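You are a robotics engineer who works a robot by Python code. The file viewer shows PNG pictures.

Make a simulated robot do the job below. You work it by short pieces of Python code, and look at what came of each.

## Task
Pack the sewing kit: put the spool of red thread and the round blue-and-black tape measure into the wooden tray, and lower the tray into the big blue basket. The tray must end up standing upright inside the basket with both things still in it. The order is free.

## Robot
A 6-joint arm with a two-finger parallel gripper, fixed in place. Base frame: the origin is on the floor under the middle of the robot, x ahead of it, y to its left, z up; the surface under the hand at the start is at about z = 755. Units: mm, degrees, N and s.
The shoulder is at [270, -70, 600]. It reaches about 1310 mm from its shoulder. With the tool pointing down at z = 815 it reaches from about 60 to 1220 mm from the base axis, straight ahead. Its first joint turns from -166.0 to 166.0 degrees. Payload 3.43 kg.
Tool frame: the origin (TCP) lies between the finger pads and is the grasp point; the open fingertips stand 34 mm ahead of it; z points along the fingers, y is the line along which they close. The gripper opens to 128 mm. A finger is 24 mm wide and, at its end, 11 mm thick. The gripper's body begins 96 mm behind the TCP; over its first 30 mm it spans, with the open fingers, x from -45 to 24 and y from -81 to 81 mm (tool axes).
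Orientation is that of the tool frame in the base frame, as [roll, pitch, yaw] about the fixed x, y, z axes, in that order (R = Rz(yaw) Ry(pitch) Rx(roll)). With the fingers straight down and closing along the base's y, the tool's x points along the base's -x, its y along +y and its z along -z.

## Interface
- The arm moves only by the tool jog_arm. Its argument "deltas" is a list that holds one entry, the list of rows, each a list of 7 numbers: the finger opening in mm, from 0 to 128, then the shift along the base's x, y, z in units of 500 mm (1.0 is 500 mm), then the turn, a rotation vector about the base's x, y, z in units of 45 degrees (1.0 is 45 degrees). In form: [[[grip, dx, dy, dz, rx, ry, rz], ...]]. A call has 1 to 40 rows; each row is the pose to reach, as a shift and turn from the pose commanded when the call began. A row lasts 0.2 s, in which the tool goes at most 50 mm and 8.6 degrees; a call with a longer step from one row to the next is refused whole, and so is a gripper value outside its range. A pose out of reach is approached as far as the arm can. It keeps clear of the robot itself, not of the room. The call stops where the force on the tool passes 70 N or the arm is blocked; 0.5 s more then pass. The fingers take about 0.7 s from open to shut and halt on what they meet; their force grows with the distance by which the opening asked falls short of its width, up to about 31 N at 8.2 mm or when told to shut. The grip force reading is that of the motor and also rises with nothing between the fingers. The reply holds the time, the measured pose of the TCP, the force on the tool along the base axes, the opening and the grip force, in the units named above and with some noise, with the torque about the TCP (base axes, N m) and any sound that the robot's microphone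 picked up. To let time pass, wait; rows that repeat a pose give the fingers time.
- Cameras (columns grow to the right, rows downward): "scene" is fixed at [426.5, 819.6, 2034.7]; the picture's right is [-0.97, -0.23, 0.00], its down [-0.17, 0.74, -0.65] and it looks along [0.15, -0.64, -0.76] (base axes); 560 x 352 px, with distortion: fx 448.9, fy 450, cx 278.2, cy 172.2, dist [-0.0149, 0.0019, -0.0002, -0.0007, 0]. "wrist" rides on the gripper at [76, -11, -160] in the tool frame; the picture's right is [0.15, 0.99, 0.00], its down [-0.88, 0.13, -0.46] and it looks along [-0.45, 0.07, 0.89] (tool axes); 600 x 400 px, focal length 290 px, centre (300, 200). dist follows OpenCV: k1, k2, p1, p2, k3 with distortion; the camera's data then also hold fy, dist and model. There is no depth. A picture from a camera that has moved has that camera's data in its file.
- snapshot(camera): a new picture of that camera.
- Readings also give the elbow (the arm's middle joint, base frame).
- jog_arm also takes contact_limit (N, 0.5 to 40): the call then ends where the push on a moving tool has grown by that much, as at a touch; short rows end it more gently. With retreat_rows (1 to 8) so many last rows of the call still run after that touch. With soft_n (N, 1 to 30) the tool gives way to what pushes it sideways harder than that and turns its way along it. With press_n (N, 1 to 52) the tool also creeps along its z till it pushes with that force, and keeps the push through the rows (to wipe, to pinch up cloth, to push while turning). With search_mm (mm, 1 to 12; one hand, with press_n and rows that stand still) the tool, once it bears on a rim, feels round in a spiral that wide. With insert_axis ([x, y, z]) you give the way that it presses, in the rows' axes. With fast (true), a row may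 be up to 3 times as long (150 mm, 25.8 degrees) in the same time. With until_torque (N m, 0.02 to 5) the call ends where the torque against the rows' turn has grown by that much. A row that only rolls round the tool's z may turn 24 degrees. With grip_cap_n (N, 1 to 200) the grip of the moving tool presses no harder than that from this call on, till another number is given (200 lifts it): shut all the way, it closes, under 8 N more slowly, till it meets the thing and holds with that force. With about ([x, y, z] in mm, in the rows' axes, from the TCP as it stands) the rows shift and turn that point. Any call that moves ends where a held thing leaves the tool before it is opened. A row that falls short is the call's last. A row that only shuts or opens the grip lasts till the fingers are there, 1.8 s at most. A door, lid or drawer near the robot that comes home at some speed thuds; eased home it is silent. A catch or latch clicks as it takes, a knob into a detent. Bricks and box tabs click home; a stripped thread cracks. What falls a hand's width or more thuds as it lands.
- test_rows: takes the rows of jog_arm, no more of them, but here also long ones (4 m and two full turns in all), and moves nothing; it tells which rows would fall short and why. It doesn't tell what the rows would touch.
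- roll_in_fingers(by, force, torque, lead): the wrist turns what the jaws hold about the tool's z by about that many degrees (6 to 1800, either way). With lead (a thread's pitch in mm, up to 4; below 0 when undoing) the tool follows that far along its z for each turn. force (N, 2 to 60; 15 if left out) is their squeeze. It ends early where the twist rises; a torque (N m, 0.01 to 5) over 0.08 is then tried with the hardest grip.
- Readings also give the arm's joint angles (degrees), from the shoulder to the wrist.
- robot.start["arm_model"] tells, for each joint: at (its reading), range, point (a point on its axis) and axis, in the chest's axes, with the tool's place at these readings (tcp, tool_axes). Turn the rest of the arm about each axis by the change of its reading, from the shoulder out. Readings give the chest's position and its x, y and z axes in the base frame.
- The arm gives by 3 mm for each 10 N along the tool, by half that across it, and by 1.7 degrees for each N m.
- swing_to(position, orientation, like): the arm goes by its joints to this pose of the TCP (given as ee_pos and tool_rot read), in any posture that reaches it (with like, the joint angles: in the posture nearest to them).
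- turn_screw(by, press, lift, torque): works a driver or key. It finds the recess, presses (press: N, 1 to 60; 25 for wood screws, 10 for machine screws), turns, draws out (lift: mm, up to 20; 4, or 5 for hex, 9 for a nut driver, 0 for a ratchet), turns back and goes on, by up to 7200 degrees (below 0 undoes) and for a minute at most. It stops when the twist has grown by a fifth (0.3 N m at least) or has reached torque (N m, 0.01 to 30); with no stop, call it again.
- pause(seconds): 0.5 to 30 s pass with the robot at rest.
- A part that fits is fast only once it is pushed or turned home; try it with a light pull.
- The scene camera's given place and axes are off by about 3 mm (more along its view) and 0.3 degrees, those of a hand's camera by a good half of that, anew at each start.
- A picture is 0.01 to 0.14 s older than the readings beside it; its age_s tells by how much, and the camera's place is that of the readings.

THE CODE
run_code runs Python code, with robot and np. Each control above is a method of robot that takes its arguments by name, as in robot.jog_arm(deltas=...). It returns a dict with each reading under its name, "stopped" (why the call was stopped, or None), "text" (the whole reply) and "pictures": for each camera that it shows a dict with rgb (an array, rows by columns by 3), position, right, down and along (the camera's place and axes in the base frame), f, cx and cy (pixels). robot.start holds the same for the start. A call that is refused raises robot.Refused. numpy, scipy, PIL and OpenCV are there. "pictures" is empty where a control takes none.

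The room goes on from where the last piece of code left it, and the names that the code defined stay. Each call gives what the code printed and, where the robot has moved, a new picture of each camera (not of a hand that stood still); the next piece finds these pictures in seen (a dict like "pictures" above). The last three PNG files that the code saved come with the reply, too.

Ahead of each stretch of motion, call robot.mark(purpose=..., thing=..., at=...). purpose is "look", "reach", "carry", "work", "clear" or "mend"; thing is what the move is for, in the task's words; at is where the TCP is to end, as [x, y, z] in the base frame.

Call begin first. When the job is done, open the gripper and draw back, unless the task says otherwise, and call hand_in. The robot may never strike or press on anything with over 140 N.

Request:
begin()

```text
The code runs in /workdir/runs/start0.
t: 0.0
ee_pos: [786.7, -267.0, 925.6]
tool_rot: [180.0, -0.1, -180.0]
wrist_force: [0.3, 0.7, -0.2]
ft_torque: [0.01, 0.05, 0.02]
grip_width: 128.1
grip_force: 0.1
joint angles: [20.8, 1.6, 0.0, 92.6, 0.0, 85.8, -20.8]
elbow: [327.1, -92.5, 1173.5]
chest position: [270.9, -0.9, 599.2]
chest axes: [[1.0, 0.0, -0.0015], [0.0, 1.0, 0.0011], [0.0015, -0.0011, 1.0]]
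at 0 s; pictures: scene, wrist
```

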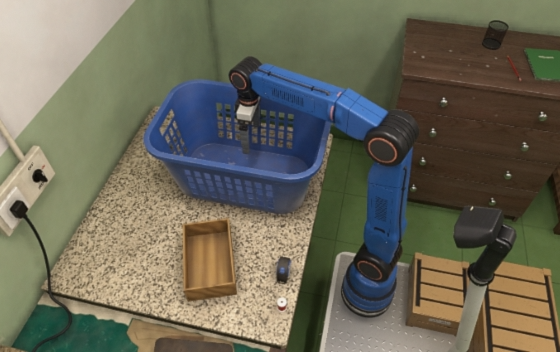

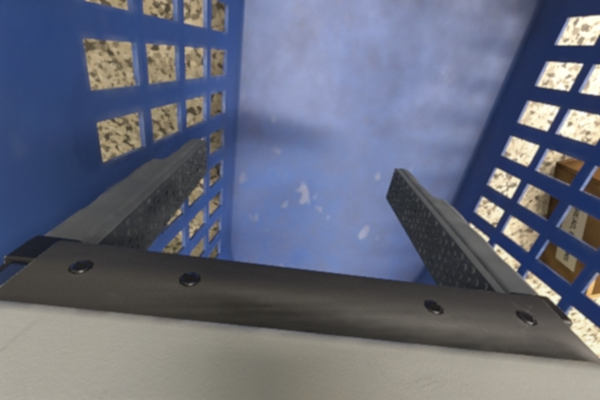

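```python
from PIL import Image
import cv2
s=robot.start
print(s.keys())
for k,v in s.items():
    if k!='pictures': print(k,v)
for k,p in s['pictures'].items():
    print(k,{a:b for a,b in p.items() if a!='rgb'})
sc=s['pictures']['scene']
im=Image.fromarray(sc['rgb'])
im.resize((1680,1056),Image.LANCZOS).save('a.png')
im.crop((160,200,320,330)).resize((1280,1040),Image.LANCZOS).save('b.png')
im.crop((130,50,350,230)).resize((1320,1080),Image.LANCZOS).save('c.png')
```

```text
dict_keys(['stopped', 'text', 't', 'ee_pos', 'tool_rot', 'wrist_force', 'ft_torque', 'grip_width', 'grip_force', 'joint angles', 'elbow', 'chest position', 'chest axes', 'pictures', 'arm_model'])
stopped None
text t: 0.0
ee_pos: [786.7, -267.0, 925.6]
tool_rot: [180.0, -0.1, -180.0]
wrist_force: [0.3, 0.7, -0.2]
ft_torque: [0.01, 0.05, 0.02]
grip_width: 128.1
grip_force: 0.1
joint angles: [20.8, 1.6, 0.0, 92.6, 0.0, 85.8, -20.8]
elbow: [327.1, -92.5, 1173.5]
chest position: [270.9, -0.9, 599.2]
chest axes: [[1.0, 0.0, -0.0015], [0.0, 1.0, 0.0011], [0.0015, -0.0011, 1.0]]
t 0.0
ee_pos [786.7, -267.0, 925.6]
tool_rot [180.0, -0.1, -180.0]
wrist_force [0.3, 0.7, -0.2]
ft_torque [0.01, 0.05, 0.02]
grip_width 128.1
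grip_force 0.1
joint angles [20.8, 1.6, 0.0, 92.6, 0.0, 85.8, -20.8]
elbow [327.1, -92.5, 1173.5]
chest position [270.9, -0.9, 599.2]
chest axes [[1.0, 0.0, -0.0015], [0.0, 1.0, 0.0011], [0.0015, -0.0011, 1.0]]
arm_model {'at': [20.79, 1.63, 0.0, 92.58, 0.0, 85.76, -20.8], 'range': [[-164.0, 164.0], [-84.0, 118.0], [0.0, 0.0], [2.0, 147.0], [-164.0, 164.0], [-115.0, 115.0], [-172.0, 172.0]], 'point': [[-0.7, -69.5, -163.3], [-0.9, -69.3, 1.7], [3.4, -70.9, 173.4], [55.4, -90.4, 572.7], [203.9, -146.7, 606.3], [513.1, -264.1, 582.6], [513.2, -264.2, 512.6]], 'axis': [[0.0015, -0.0011, -1.0], [0.3549, 0.9349, -0.0005], [0.0, 0.0, 0.0], [0.3549, 0.9349, -0.0005], [0.9325, -0.3541, -0.0716], [0.3549, 0.9349, -0.0006], [0.002, -0.0014, -1.0]], 'slides': [False, False, False, False, False, False, False], 'tcp': [513.6, -264.5, 331.6], 'tool_axes': [[-1.0, -0.0002, -0.002], [-0.0002, 1.0, -0.0014], [0.002, -0.0014, -1.0]]}
scene {'position': array([ 426.5,  819.6, 2034.7]), 'right': array([-0.9741, -0.226 ,  0.    ]), 'down': array([-0.1712,  0.7379, -0.6528]), 'along': array([ 0.1475, -0.6359, -0.7575]), 'f': 448.9, 'cx': 278.2, 'cy': 172.2, 'fy': 450.0, 'dist': array([-0.0149,  0.0019, -0.0002, -0.0007,  0.    ]), 'model': 'radial', 'age_s': 0.022}
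wrist {'position': array([ 711.2, -278.1, 1087.8]), 'right': array([-0.1473,  0.9891,  0.002 ]), 'down': array([0.8811, 0.1302, 0.4546]), 'along': array([ 0.4493,  0.0688, -0.8907]), 'f': 290.2, 'cx': 300.0, 'cy': 200.0, 'age_s': 0.046}
at 0 s; pictures: a.png, b.png, c.png
```

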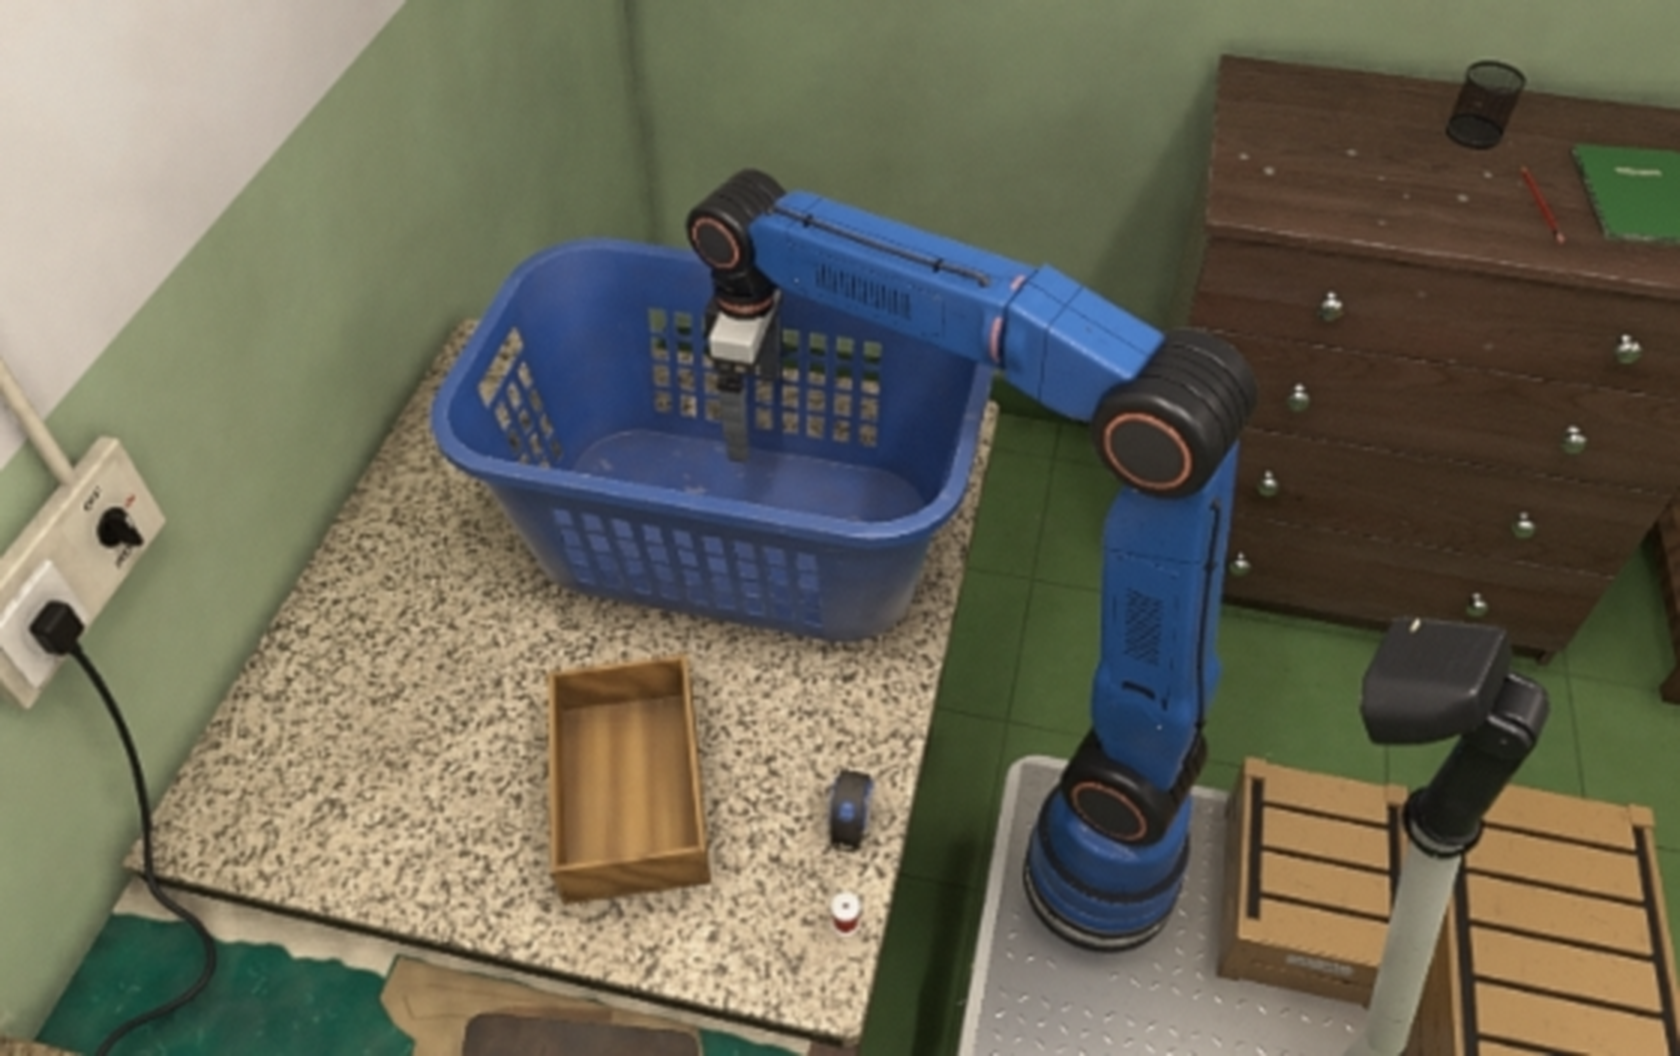

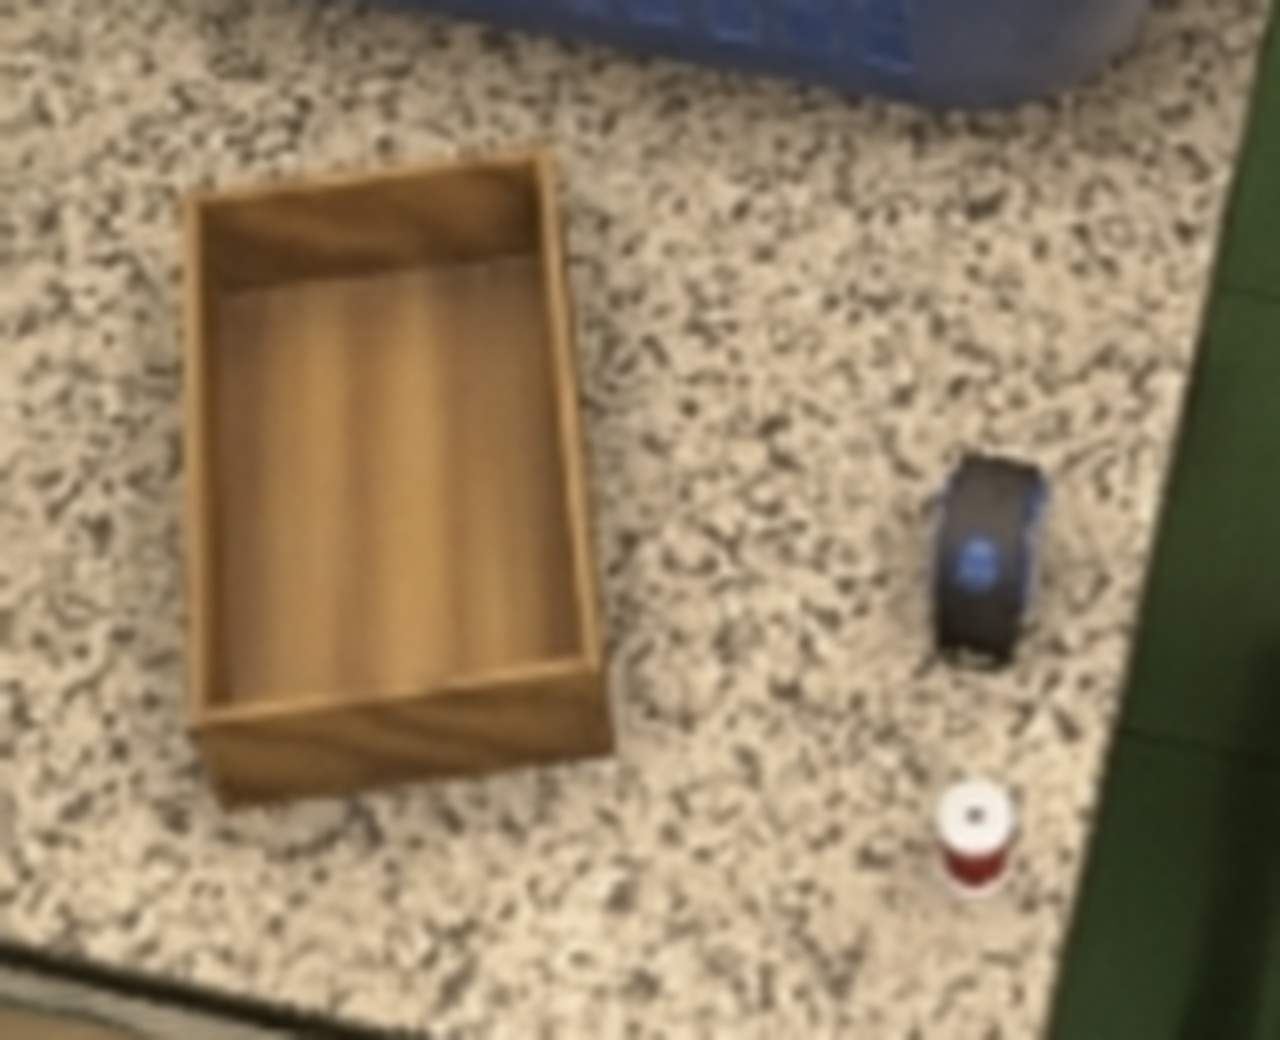

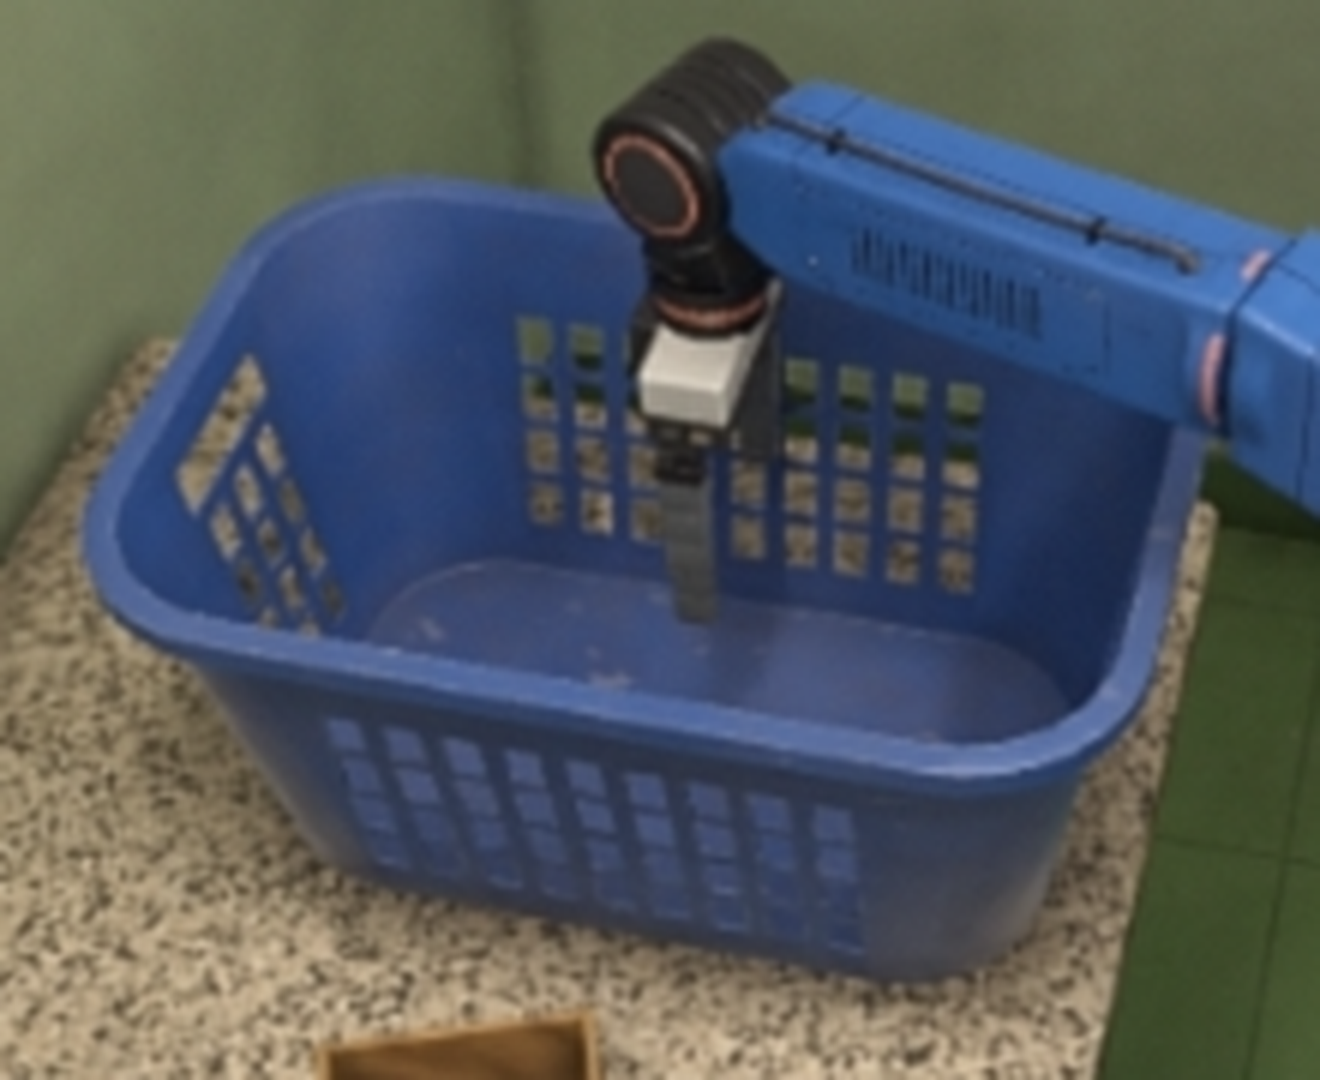

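```python
from scipy.spatial.transform import Rotation as Rot
def ray(p,u,v):
    fx=p['f']; fy=p.get('fy',fx)
    if 'dist' in p:
        K=np.array([[fx,0,p['cx']],[0,fy,p['cy']],[0,0,1]])
        x,y=cv2.undistortPoints(np.array([[[u,v]]],float),K,np.array(p['dist']))[0,0]
    else:
        x=(u-p['cx'])/fx; y=(v-p['cy'])/fy
    d=np.array(p['along'])+x*np.array(p['right'])+y*np.array(p['down'])
    return np.array(p['position'],float),d/np.linalg.norm(d)
def onz(p,u,v,z):
    o,d=ray(p,u,v); return o+d*(z-o[2])/d[2]
def proj(p,P):
    q=np.array(P,float)-p['position']
    x=q@p['right']/(q@p['along']); y=q@p['down']/(q@p['along'])
    if 'dist' in p:
        k1,k2,p1,p2,k3=p['dist']; r2=x*x+y*y
        r=1+k1*r2+k2*r2*r2
        x,y=x*r+2*p1*x*y+p2*(r2+2*x*x), y*r+p1*(r2+2*y*y)+2*p2*x*y
    return np.array([p['cx']+p['f']*x,p['cy']+p.get('fy',p['f'])*y])
def tri(rs):
    A=np.zeros((3,3));b=np.zeros(3)
    for o,d in rs:
        M=np.eye(3)-np.outer(d,d);A+=M;b+=M@o
    P=np.linalg.solve(A,b)
    return P,[np.linalg.norm(np.cross(P-o,d)) for o,d in rs]
np.set_printoptions(precision=1,suppress=True)
# average several snapshots
ims=[robot.snapshot(camera='scene')['pictures']['scene']['rgb'].astype(float) for i in range(8)]
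avg0=np.mean(ims,0).astype(np.uint8)
def B(x,y): return (160+x/8-0.5,200+y/8-0.5)
def C(x,y): return (130+x/6-0.5,50+y/6-0.5)
for z in (750,755):
    print('z',z)
    print('tray bottom near corners',onz(sc,*B(222,808),z),onz(sc,*B(615,752),z))
    print('spool base',onz(sc,*B(975,865),z))
for z in (810,820,830,840):
    print('z',z,[onz(sc,*B(*q),z) for q in [(190,722),(600,662),(548,150),(188,195)]])
for z in (785,790,795,800): print('spool top',onz(sc,*B(975,815),z))
for z in (785,800,820): print('tape',onz(sc,*B(985,560),z),onz(sc,*B(1005,462),z),onz(sc,*B(975,655),z))
for z in (950,980,1000,1020):
    print('rim',z,[onz(sc,*C(*q),z) for q in [(200,630),(900,770),(1160,620),(1185,450),(590,215),(440,185),(240,280),(110,480)]])
print('floor',[onz(sc,*C(*q),755) for q in [(380,620),(480,562),(950,635),(1070,700),(400,895),(900,985),(1020,930)]])
Image.fromarray(avg0).crop((255,245,315,320)).resize((960,1200),Image.BICUBIC).save('a.png')
Image.fromarray(s['pictures']['wrist']['rgb']).resize((1500,1000),Image.BICUBIC).save('b.png')
```

```text
z 750
tray bottom near corners [829.6 303.4 750. ] [690.8 247.6 750. ]
spool base [546.2 260.7 750. ]
z 755
tray bottom near corners [828.1 305.4 755. ] [689.8 249.9 755. ]
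spool base [545.8 262.9 755. ]
z 810 [array([834.1, 298.5, 810. ]), array([694.1, 241.2, 810. ]), array([781.5,  24.6, 810. ]), array([918.6,  79.4, 810. ])]
z 820 [array([830.8, 302.7, 820. ]), array([692. , 245.9, 820. ]), array([778.6,  31.1, 820. ]), array([914.6,  85.5, 820. ])]
z 830 [array([827.5, 307. , 830. ]), array([689.8, 250.6, 830. ]), array([775.7,  37.6, 830. ]), array([910.5,  91.5, 830. ])]
z 840 [array([824.1, 311.3, 840. ]), array([687.6, 255.3, 840. ]), array([772.8,  44.1, 840. ]), array([906.5,  97.5, 840. ])]
spool top [547.3 257.1 785. ]
spool top [546.8 259.4 790. ]
spool top [546.3 261.6 795. ]
spool top [545.8 263.9 800. ]
tape [566.7 154.3 785. ] [568.4 110.5 785. ] [561.5 194.4 785. ]
tape [565.  162.3 800. ] [566.7 119.1 800. ] [559.9 201.9 800. ]
tape [562.7 173.  820. ] [564.5 130.4 820. ] [557.8 211.9 820. ]
rim 950 [array([1026.3,  -79.8,  950. ]), array([628.4, -69.1, 950. ]), array([ 512.7, -206.7,  950. ]), array([ 520.6, -344.6,  950. ]), array([ 924.5, -474. ,  950. ]), array([1028. , -481.5,  950. ]), array([1117.9, -363.7,  950. ]), array([1123.4, -179. ,  950. ])]
rim 980 [array([1009.7,  -55. ,  980. ]), array([622.8, -44.5, 980. ]), array([ 510.3, -178.3,  980. ]), array([ 518. , -312.4,  980. ]), array([ 910.7, -438.2,  980. ]), array([1011.3, -445.5,  980. ]), array([1098.8, -330.9,  980. ]), array([1104.1, -151.4,  980. ])]
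rim 1000 [array([ 998.7,  -38.4, 1000. ]), array([ 619.1,  -28.1, 1000. ]), array([ 508.7, -159.4, 1000. ]), array([ 516.2, -291. , 1000. ]), array([ 901.5, -414.4, 1000. ]), array([1000.2, -421.5, 1000. ]), array([1086. , -309.1, 1000. ]), array([1091.3, -132.9, 1000. ])]
rim 1020 [array([ 987.6,  -21.8, 1020. ]), array([ 615.4,  -11.7, 1020. ]), array([ 507.2, -140.5, 1020. ]), array([ 514.5, -269.5, 1020. ]), array([ 892.3, -390.5, 1020. ]), array([ 989.1, -397.6, 1020. ]), array([1073.3, -287.3, 1020. ]), array([1078.4, -114.5, 1020. ])]
floor [array([1023.3, -276.4,  755. ]), array([ 976.8, -341.2,  755. ]), array([ 658.7, -347.3,  755. ]), array([ 572.6, -309.6,  755. ]), array([933.7, -66.6, 755. ]), array([628.2, -70.2, 755. ]), array([ 568.1, -124.9,  755. ])]
at 0 s; pictures: a.png, b.png
```

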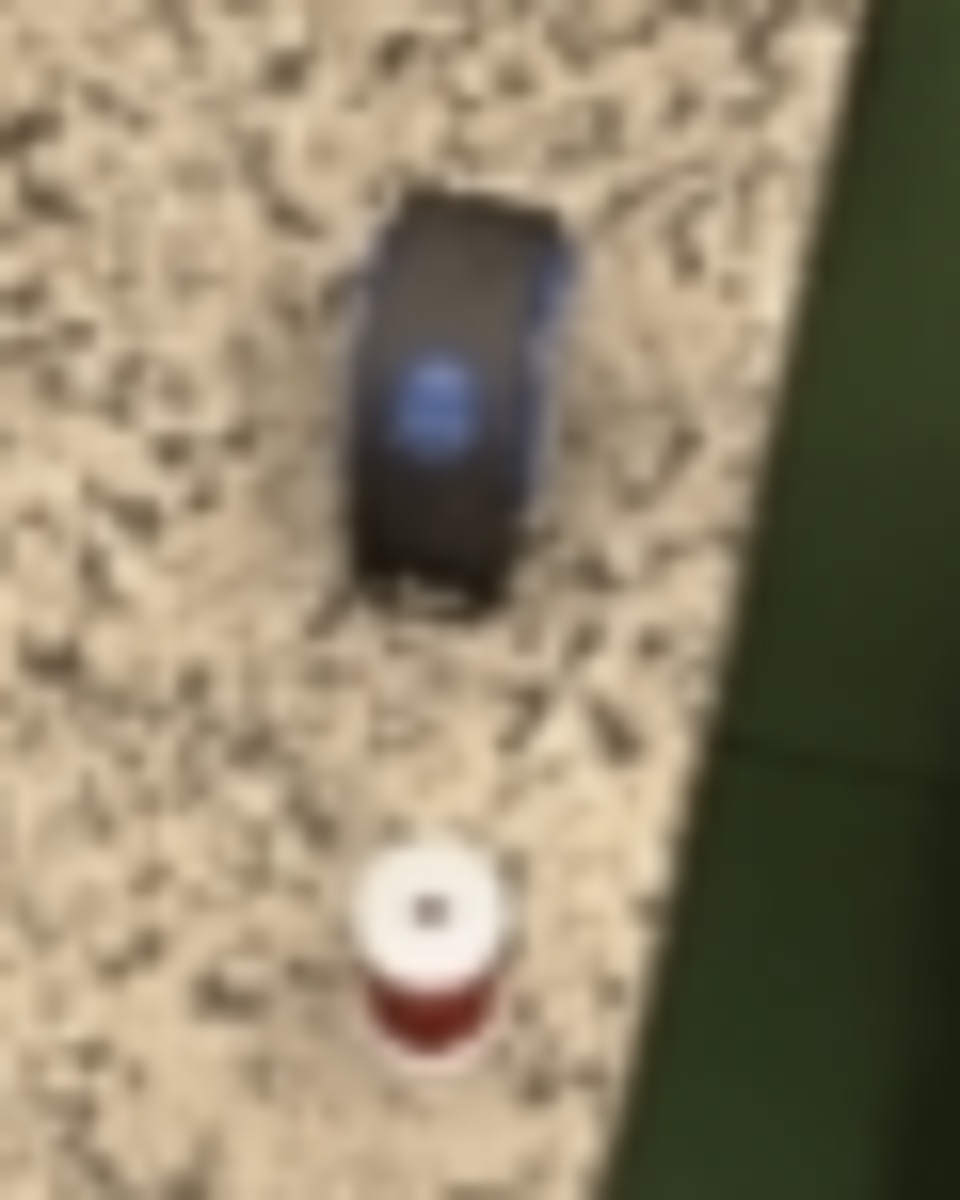

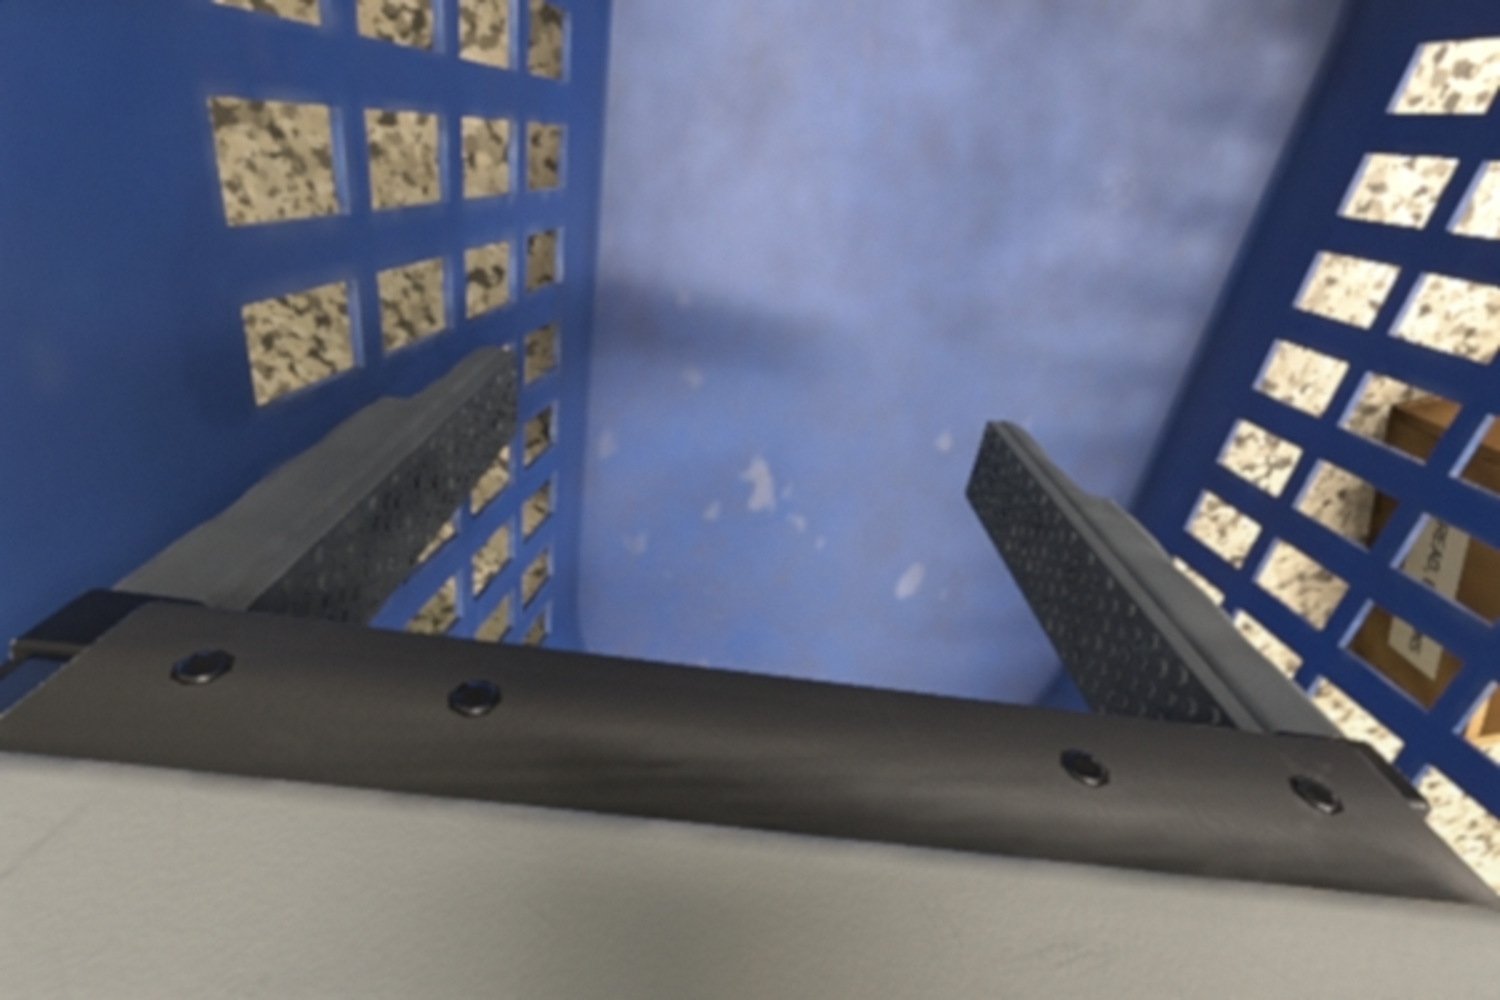

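```python
w0=s['pictures']['wrist']
def W(x,y): return (x/2.5-0.5,y/2.5-0.5)
print('spot',tri([ray(w0,*W(762,483)),ray(sc,*C(608,680))]))
print('floor right(-y) edge',[onz(w0,*W(*q),755) for q in [(612,10),(597,280),(580,600)]])
print('floor left(+y) edge',[onz(w0,*W(*q),755) for q in [(1345,10),(1240,250),(1135,495),(1045,695)]])
# window centres on far wall (top row), try matches
topscene=[(535,340),(587,348),(800,380),(855,387),(910,395),(965,402)]
for q in [(278,160),(302,340)]:
    for t in topscene:
        print(q,t,tri([ray(w0,*W(*q)),ray(sc,*C(*t))]))
print('tray corner',tri([ray(w0,*W(1392,408)),ray(sc,*B(548,150))]))
print('finger tip proj',proj(sc,[786.7,-267+70,925.6-34]), C(695,620))
Image.fromarray(avg0).crop((215,50,285,160)).resize((770,1210),Image.BICUBIC).save('a.png')
```

```text
spot (array([ 860.3, -249.5,  767.9]), [np.float64(1.4657735725050598), np.float64(1.465773572505085)])
floor right(-y) edge [array([ 678.2, -336.2,  755. ]), array([ 779.7, -336.7,  755. ]), array([ 953.6, -337.1,  755. ])]
floor left(+y) edge [array([636.7, -58.4, 755. ]), array([725.5, -58.7, 755. ]), array([846.7, -58. , 755. ]), array([981.8, -59.8, 755. ])]
(278, 160) (535, 340) (array([ 764.5, -177.8, 1168.6]), [np.float64(80.21244100211291), np.float64(80.21244100211308)])
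(278, 160) (587, 348) (array([ 763.2, -215.4, 1122.1]), [np.float64(68.8366102819696), np.float64(68.83661028196973)])
(278, 160) (800, 380) (array([ 738.7, -344.7,  962.8]), [np.float64(13.782039426886959), np.float64(13.78203942688717)])
(278, 160) (855, 387) (array([ 726.5, -364.1,  939.9]), [np.float64(2.3278147393882405), np.float64(2.3278147393880246)])
(278, 160) (910, 395) (array([ 712.2, -376.5,  925.2]), [np.float64(18.875881462995387), np.float64(18.875881462995412)])
(278, 160) (965, 402) (array([ 695.5, -379. ,  923.3]), [np.float64(35.68844615360237), np.float64(35.68844615360256)])
(302, 340) (535, 340) (array([ 840.4, -352.5,  947.2]), [np.float64(78.13843942173567), np.float64(78.13843942173574)])
(302, 340) (587, 348) (array([ 833. , -371.9,  924.3]), [np.float64(62.340293878716906), np.float64(62.34029387871692)])
(302, 340) (800, 380) (array([ 759.3, -360.9,  943.2]), [np.float64(1.9897723205526974), np.float64(1.9897723205526263)])
(302, 340) (855, 387) (array([ 732.5, -337.2,  974.5]), [np.float64(17.27345137796905), np.float64(17.273451377969305)])
(302, 340) (910, 395) (array([ 704.8, -308.7, 1011.2]), [np.float64(31.909738966335016), np.float64(31.909738966335027)])
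(302, 340) (965, 402) (array([ 676.5, -275.5, 1053.9]), [np.float64(45.50862204376779), np.float64(45.508622043767765)])
tray corner (array([781.2,  13.1, 791.3]), [np.float64(5.442930563482744), np.float64(5.4429305634827125)])
finger tip proj [243.5 153.3] (245.33333333333331, 152.83333333333331)
at 0 s; pictures: a.png
```

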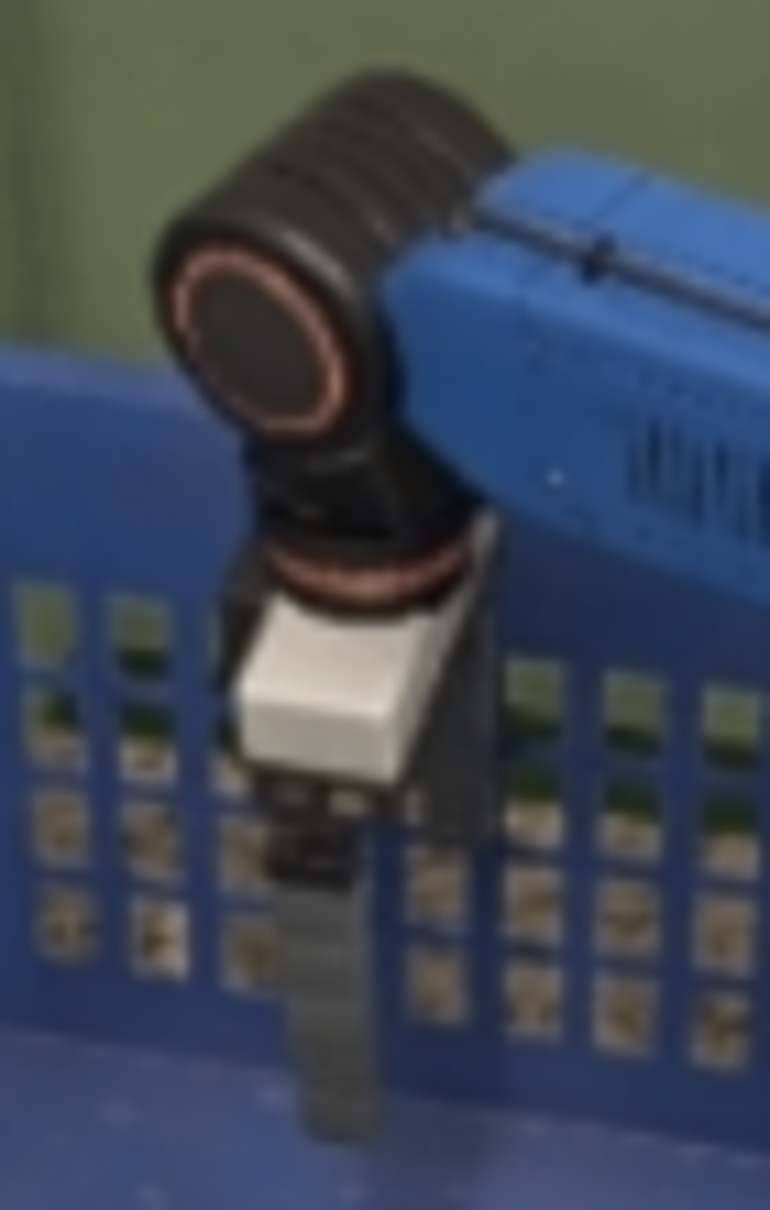

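```python
R0=Rot.from_euler('xyz',[180,0,180],degrees=True)
def Ryaw(y): return Rot.from_euler('z',y,degrees=True)*R0
last=s; gcmd=128.0
def cur():
    return np.array(last['ee_pos'],float),Rot.from_euler('xyz',last['tool_rot'],degrees=True)
def curve(pts,rad):
    pts=[np.array(p,float) for p in pts]; out=[pts[0]]
    for i in range(1,len(pts)-1):
        a,b,c=pts[i-1:i+2]; la=np.linalg.norm(a-b); lc=np.linalg.norm(c-b)
        r=rad[i-1] if hasattr(rad,'__len__') else rad
        ra=min(r,la*(1 if i==1 else .5)); rc=min(r,lc*(1 if i==len(pts)-2 else .5))
        A=b+(a-b)/la*ra; Cc=b+(c-b)/lc*rc
        for t in np.linspace(0,1,30): out.append((1-t)**2*A+2*t*(1-t)*b+t*t*Cc)
    out.append(pts[-1]); out=np.array(out)
    L=np.r_[0,np.cumsum(np.linalg.norm(np.diff(out,axis=0),axis=1))]
    return out,L
def plan(pts,R=None,g=None,v=44,acc=16,rad=60,rwin=(0,1),gwin=(0,1),wmax=8.2):
    p0,Rc=cur()
    P,L=curve([p0]+list(pts),rad); T=L[-1]
    rv=np.zeros(3) if R is None else (R*Rc.inv()).as_rotvec(degrees=True)
    g=gcmd if g is None else g
    for n in range(1,80):
        k=np.arange(n); w=np.minimum(v,acc*np.minimum(k+0.7,n-k-0.3))
        if w.sum()<T: continue
        f=np.cumsum(w)/w.sum()
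        fr=np.clip((f-rwin[0])/(rwin[1]-rwin[0]),0,1)
        fr=0.5*fr+0.5*(3*fr**2-2*fr**3) if rwin!=(0,1) else fr
        if np.max(np.diff(np.r_[0,fr]))*np.linalg.norm(rv)<=wmax: break
    fg=np.clip((f-gwin[0])/(gwin[1]-gwin[0]),0,1)
    rows=[]
    for a,b,c in zip(f,fr,fg):
        p=np.array([np.interp(a*T,L,P[:,j]) for j in range(3)])
        rows.append([float(gcmd+(g-gcmd)*c)]+list(map(float,(p-p0)/500))+list(map(float,rv*b/45)))
    return rows
def show(rows):
    p0,_=cur()
    for r in rows: print(round(r[0]),p0+np.array(r[1:4])*500,np.array(r[4:])*45)
def run(rows,**kw):
    global last,gcmd
    last=robot.jog_arm(deltas=[rows],**kw); gcmd=rows[-1][0]
    print(last['text']); return last
rows=plan([[787,-255,1115],[600,75,1115],[565,160,990],[565,160,915]],R=Ryaw(-90),g=75,rad=[110,70,50],rwin=(0.13,0.92),gwin=(0.2,0.6))
show(rows)
t=robot.test_rows(deltas=[rows]); print(t['text'])
```

```text
128 [ 786.7 -266.3  936.3] [-0. -0. -0.]
128 [ 786.8 -264.7  962.3] [-0. -0. -0.]
128 [ 786.8 -262.1 1003.7] [-0. -0. -0.]
128 [ 784.7 -255.5 1045.2] [-0. -0. -2.]
126 [ 775.9 -237.6 1082. ] [-0.  -0.  -6.5]
118 [ 759.6 -207.3 1105.7] [ -0.   -0.  -12.2]
111 [ 739.6 -171.4 1114.5] [ -0.   -0.  -18.7]
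103 [ 718.8 -134.7 1115. ] [ -0.   -0.  -25.8]
96 [ 698.  -98. 1115.] [ -0.   -0.  -33.5]
88 [ 677.3  -61.3 1115. ] [ -0.   -0.  -41.4]
81 [ 656.5  -24.6 1115. ] [ -0.   -0.  -49.5]
75 [ 635.7   12.1 1115. ] [ -0.1  -0.1 -57.4]
75 [ 615.5   48.6 1109.9] [ -0.1  -0.1 -65. ]
75 [ 598.2   82.5 1092.2] [ -0.1  -0.1 -72.1]
75 [ 585.6  110.1 1063.2] [ -0.1  -0.1 -78.5]
75 [ 576.   133.3 1029.2] [ -0.1  -0.1 -84. ]
75 [568.4 151.7 992.2] [ -0.1  -0.1 -88.5]
75 [565.2 159.6 951.8] [ -0.1  -0.1 -90. ]
75 [565.  160.  925.7] [ -0.1  -0.1 -90. ]
75 [565. 160. 915.] [ -0.1  -0.1 -90. ]
every row is in reach
at 0 s; pictures: scene, wrist
```

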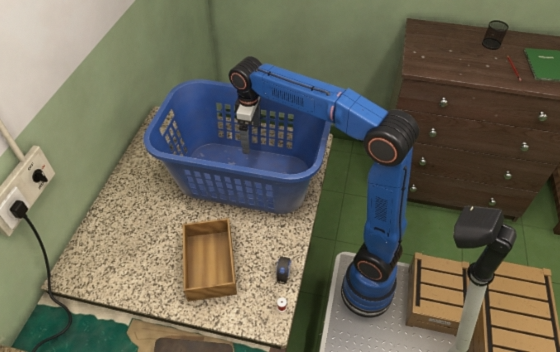

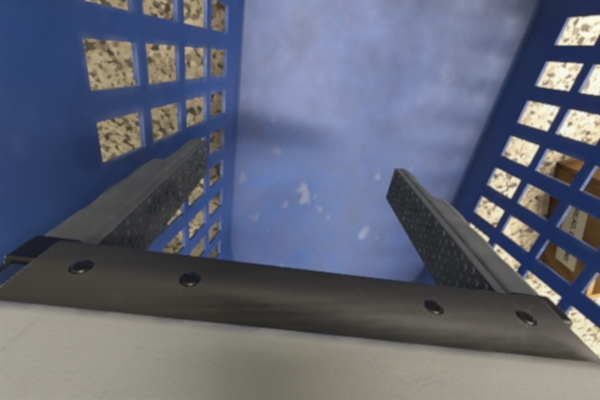

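```python
robot.mark(purpose='reach',thing='round blue-and-black tape measure',at=[565,160,805])
run(rows)
```

```text
t: 5.1
ee_pos: [564.0, 162.5, 917.9]
tool_rot: [-179.8, 0.2, 90.1]
wrist_force: [-0.7, -0.1, -0.2]
ft_torque: [-0.01, 0.01, 0.02]
grip_width: 75.1
grip_force: 0.0
joint angles: [-38.7, -16.1, 0.0, 110.4, -0.2, 85.8, 128.6]
elbow: [180.0, -143.3, 1163.2]
joints allow a turn about the tool's z of: [40.0, -300.0]
chest position: [270.6, -0.5, 599.3]
chest axes: [[1.0, 0.0, -0.0012], [0.0, 1.0, 0.0005], [0.0012, -0.0005, 1.0]]
at 5 s; pictures: scene, wrist
```

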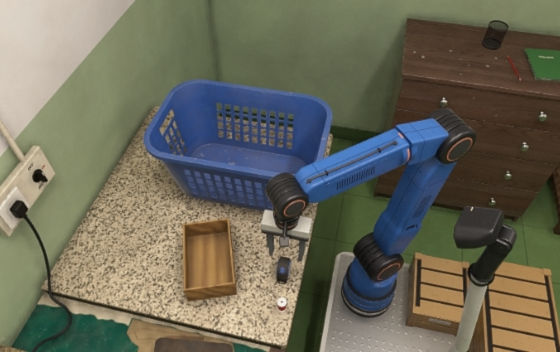

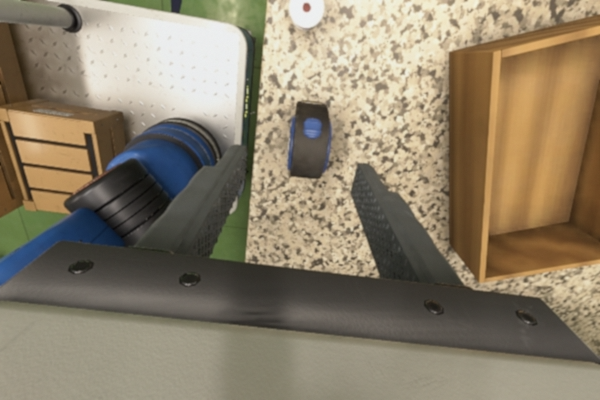

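```python
r=robot.snapshot(camera='wrist'); w1=r['pictures']['wrist']; print(r['text'])
print({a:b for a,b in w1.items() if a!='rgb'})
Image.fromarray(w1['rgb']).crop((260,0,360,190)).resize((700,1330),Image.BICUBIC).save('a.png')
Image.fromarray(w1['rgb']).crop((420,0,600,300)).resize((720,1200),Image.BICUBIC).save('b.png')
ims=[robot.snapshot(camera='scene')['pictures']['scene']['rgb'].astype(float) for i in range(6)]
avg1=np.mean(ims,0).astype(np.uint8)
Image.fromarray(avg1).crop((240,170,330,320)).resize((720,1200),Image.BICUBIC).save('c.png')
```

```text
taken
{'position': array([ 552.2,  238.1, 1076.6]), 'right': array([ 1. ,  0.1, -0. ]), 'down': array([ 0.1, -0.9,  0.5]), 'along': array([ 0.1, -0.5, -0.9]), 'f': 290.2, 'cx': 300.0, 'cy': 200.0, 'age_s': 0.047}
at 5 s; pictures: a.png, b.png, c.png
```

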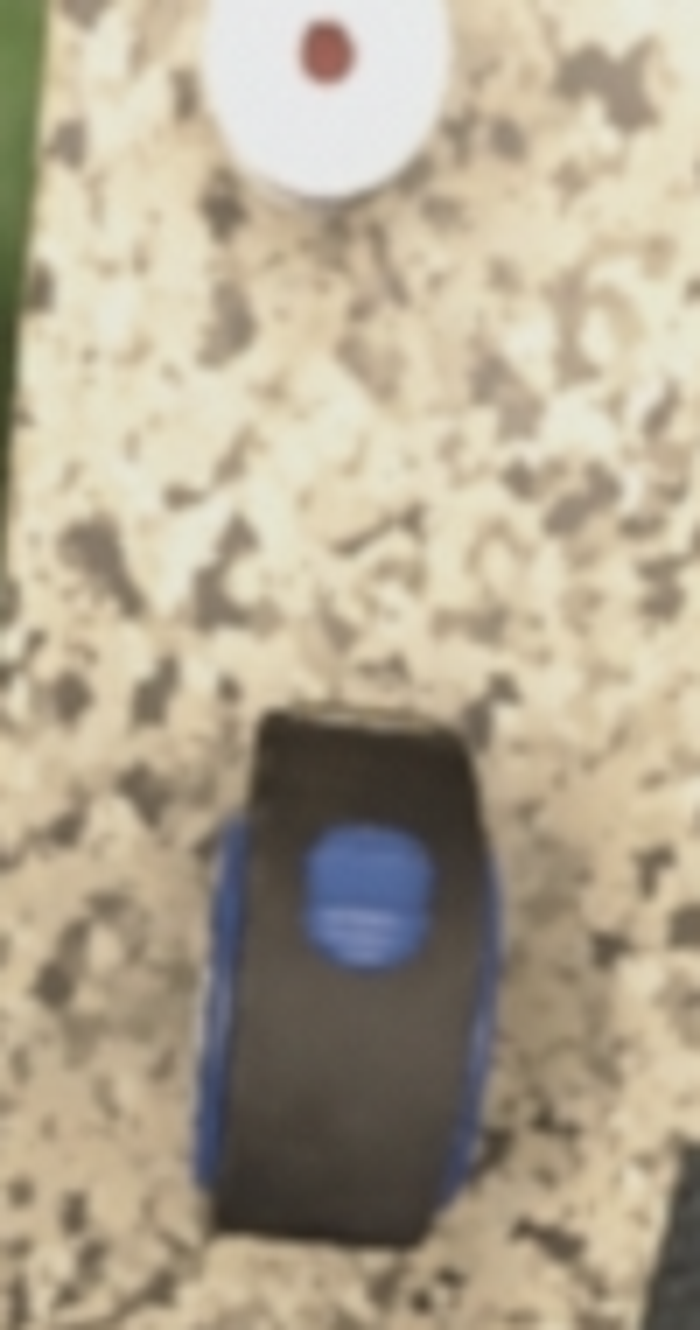

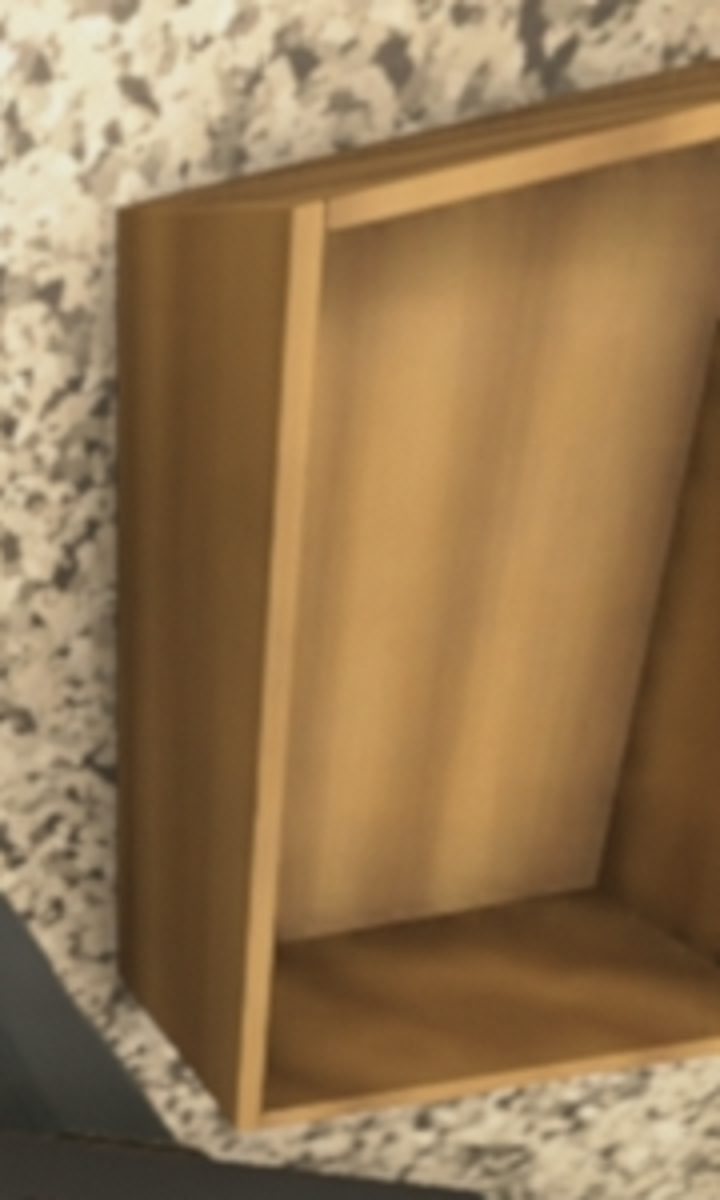

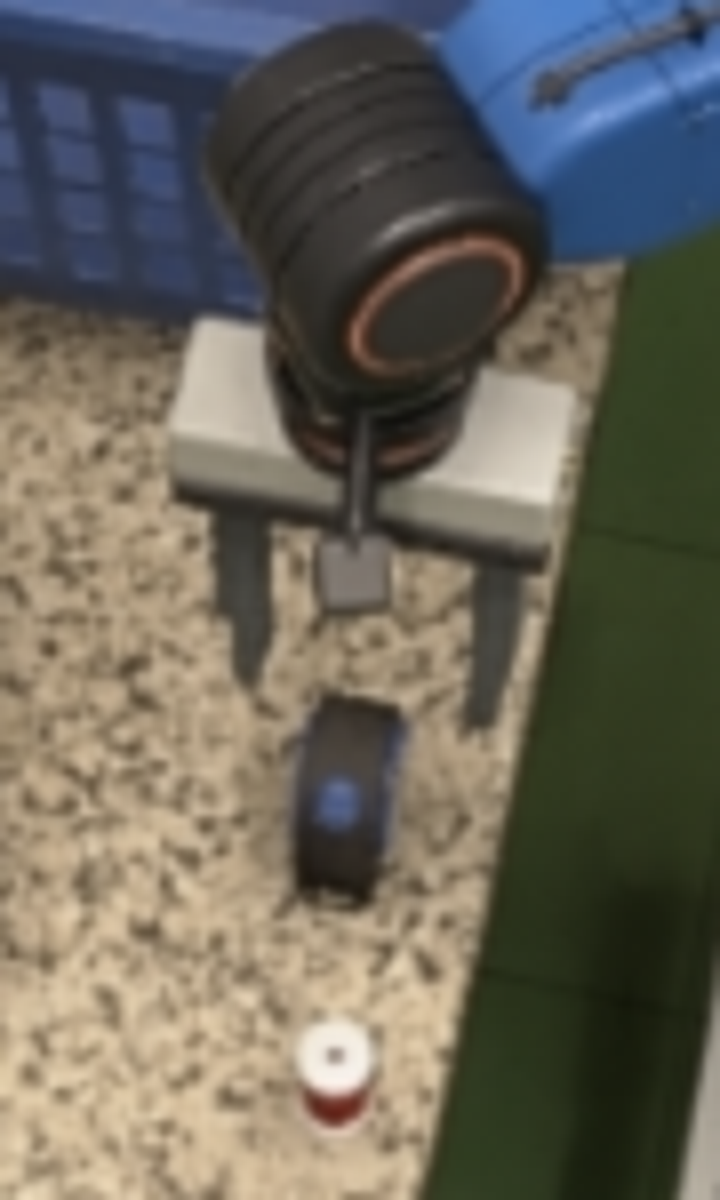

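```python
def A1(x,y): return (260+x/7-0.5,y/7-0.5)
def B1(x,y): return (420+x/4-0.5,y/4-0.5)
def S0(x,y): return (255+x/16-0.5,245+y/16-0.5)
def C1(x,y): return (240+x/8-0.5,170+y/8-0.5)
print({k:v for k,v in r.items() if k!='pictures'})
print('button',tri([ray(w1,*A1(368,895)),ray(sc,*S0(437,408))]))
print('spool top',tri([ray(w1,*A1(327,52)),ray(sc,*S0(431,910))]))
print('tray top near',tri([ray(w1,*B1(292,206)),ray(sc,*B(603,664))]))
print('tray bot near',tri([ray(w1,*B1(117,209)),ray(sc,*B(615,752))]))
print('tray top far',tri([ray(w1,*B1(236,1132)),ray(sc,*B(550,148))]))
print('tray inner floor corner',tri([ray(w1,*B1(598,885)),ray(sc,*B(222,295))]))
for z in (745,750,755): print(z,'bottom',onz(w1,*B1(117,209),z),onz(w1,*B1(118,975),z))
for z in (820,825,830): print(z,'top',onz(w1,*B1(292,206),z),onz(w1,*B1(236,1132),z),'inner',onz(w1,*B1(326,230),z),onz(w1,*B1(263,1110),z))
for z in (790,800,815): print(z,'tape',[onz(w1,*A1(*q),z) for q in [(262,712),(465,735),(212,1232),(428,1248),(207,1000),(500,1010),(238,1000),(478,1020)]])
print('fingers',proj(sc,[564+43,162.5,917.5-34]),C1(248,683),proj(sc,[564-43,162.5,917.5-34]),C1(480,727))
# rectified top view at z=800
def topview(p,x0,x1,y0,y1,z,k=6,rgb=None):
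    xs=np.arange(x0,x1,1/k); ys=np.arange(y1,y0,-1/k)
    X,Y=np.meshgrid(xs,ys); P=np.stack([X,Y,np.full_like(X,z)],-1)
    uv=proj(p,P)
    out=cv2.remap(p['rgb'] if rgb is None else rgb,uv[0].astype(np.float32),uv[1].astype(np.float32),cv2.INTER_CUBIC)
    st=10 if k>=5 else 50
    for x in range(int(np.ceil(x0/st))*st,x1,st):
        cv2.line(out,(int((x-x0)*k),0),(int((x-x0)*k),out.shape[0]),(255,0,0),1); cv2.putText(out,str(x),(int((x-x0)*k)+2,12),0,0.4,(255,0,0))
    for y in range(int(np.ceil(y0/st))*st,y1,st):
        cv2.line(out,(0,int((y1-y)*k)),(out.shape[1],int((y1-y)*k)),(255,0,0),1); cv2.putText(out,str(y),(2,int((y1-y)*k)-2),0,0.4,(255,0,0))
    return out
Image.fromarray(topview(w1,520,610,100,220,795,9)).save('a.png')
```

```text
{'stopped': None, 'text': 'taken', 'taken': ''}
button (array([566.8, 182.5, 833.1]), [np.float64(3.4938669720899536), np.float64(3.49386697208984)])
spool top (array([548.5, 267.7, 807.4]), [np.float64(3.6495599711737934), np.float64(3.6495599711738107)])
tray top near (array([685.7, 258. , 845.7]), [np.float64(0.7828156725283832), np.float64(0.7828156725284144)])
tray bot near (array([687. , 257.6, 774.1]), [np.float64(1.288669514494492), np.float64(1.2886695144946418)])
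tray top far (array([771.5,  47.3, 843.2]), [np.float64(1.9385188085034282), np.float64(1.9385188085035059)])
tray inner floor corner (array([900.1, 104. , 776.7]), [np.float64(1.1335424449403313), np.float64(1.1335424449404305)])
745 bottom [701.4 259.  745. ] [791.9  32.6 745. ]
750 bottom [699.2 258.7 750. ] [788.2  35.7 750. ]
755 bottom [696.9 258.4 755. ] [784.6  38.8 755. ]
820 top [701.5 259.8 820. ] [792.7  31.  820. ] inner [710.  256.8 820. ] [796.9  40.  820. ]
825 top [698.5 259.4 825. ] [788.1  35.  825. ] inner [706.9 256.5 825. ] [792.1  43.9 825. ]
830 top [695.6 259.  830. ] [783.4  39.1 830. ] inner [703.9 256.1 830. ] [787.3  47.8 830. ]
790 tape [array([555.2, 195.3, 790. ]), array([582.8, 196.4, 790. ]), array([558.4, 119.2, 790. ]), array([591.4, 121.5, 790. ]), array([553. , 154.8, 790. ]), array([595. , 159.6, 790. ]), array([557.4, 155.5, 790. ]), array([592.1, 157.7, 790. ])]
800 tape [array([555.1, 196.8, 800. ]), array([581.8, 197.8, 800. ]), array([558.2, 123.4, 800. ]), array([590. , 125.6, 800. ]), array([553. , 157.7, 800. ]), array([593.5, 162.4, 800. ]), array([557.2, 158.4, 800. ]), array([590.7, 160.5, 800. ])]
815 tape [array([554.9, 199. , 815. ]), array([580.2, 200. , 815. ]), array([557.9, 129.6, 815. ]), array([588. , 131.7, 815. ]), array([552.9, 162.1, 815. ]), array([591.3, 166.5, 815. ]), array([556.9, 162.7, 815. ]), array([588.7, 164.7, 815. ])]
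fingers [268.9 252.7] (270.5, 254.875) [297.6 258.6] (299.5, 260.375)
at 5 s; pictures: a.png
```

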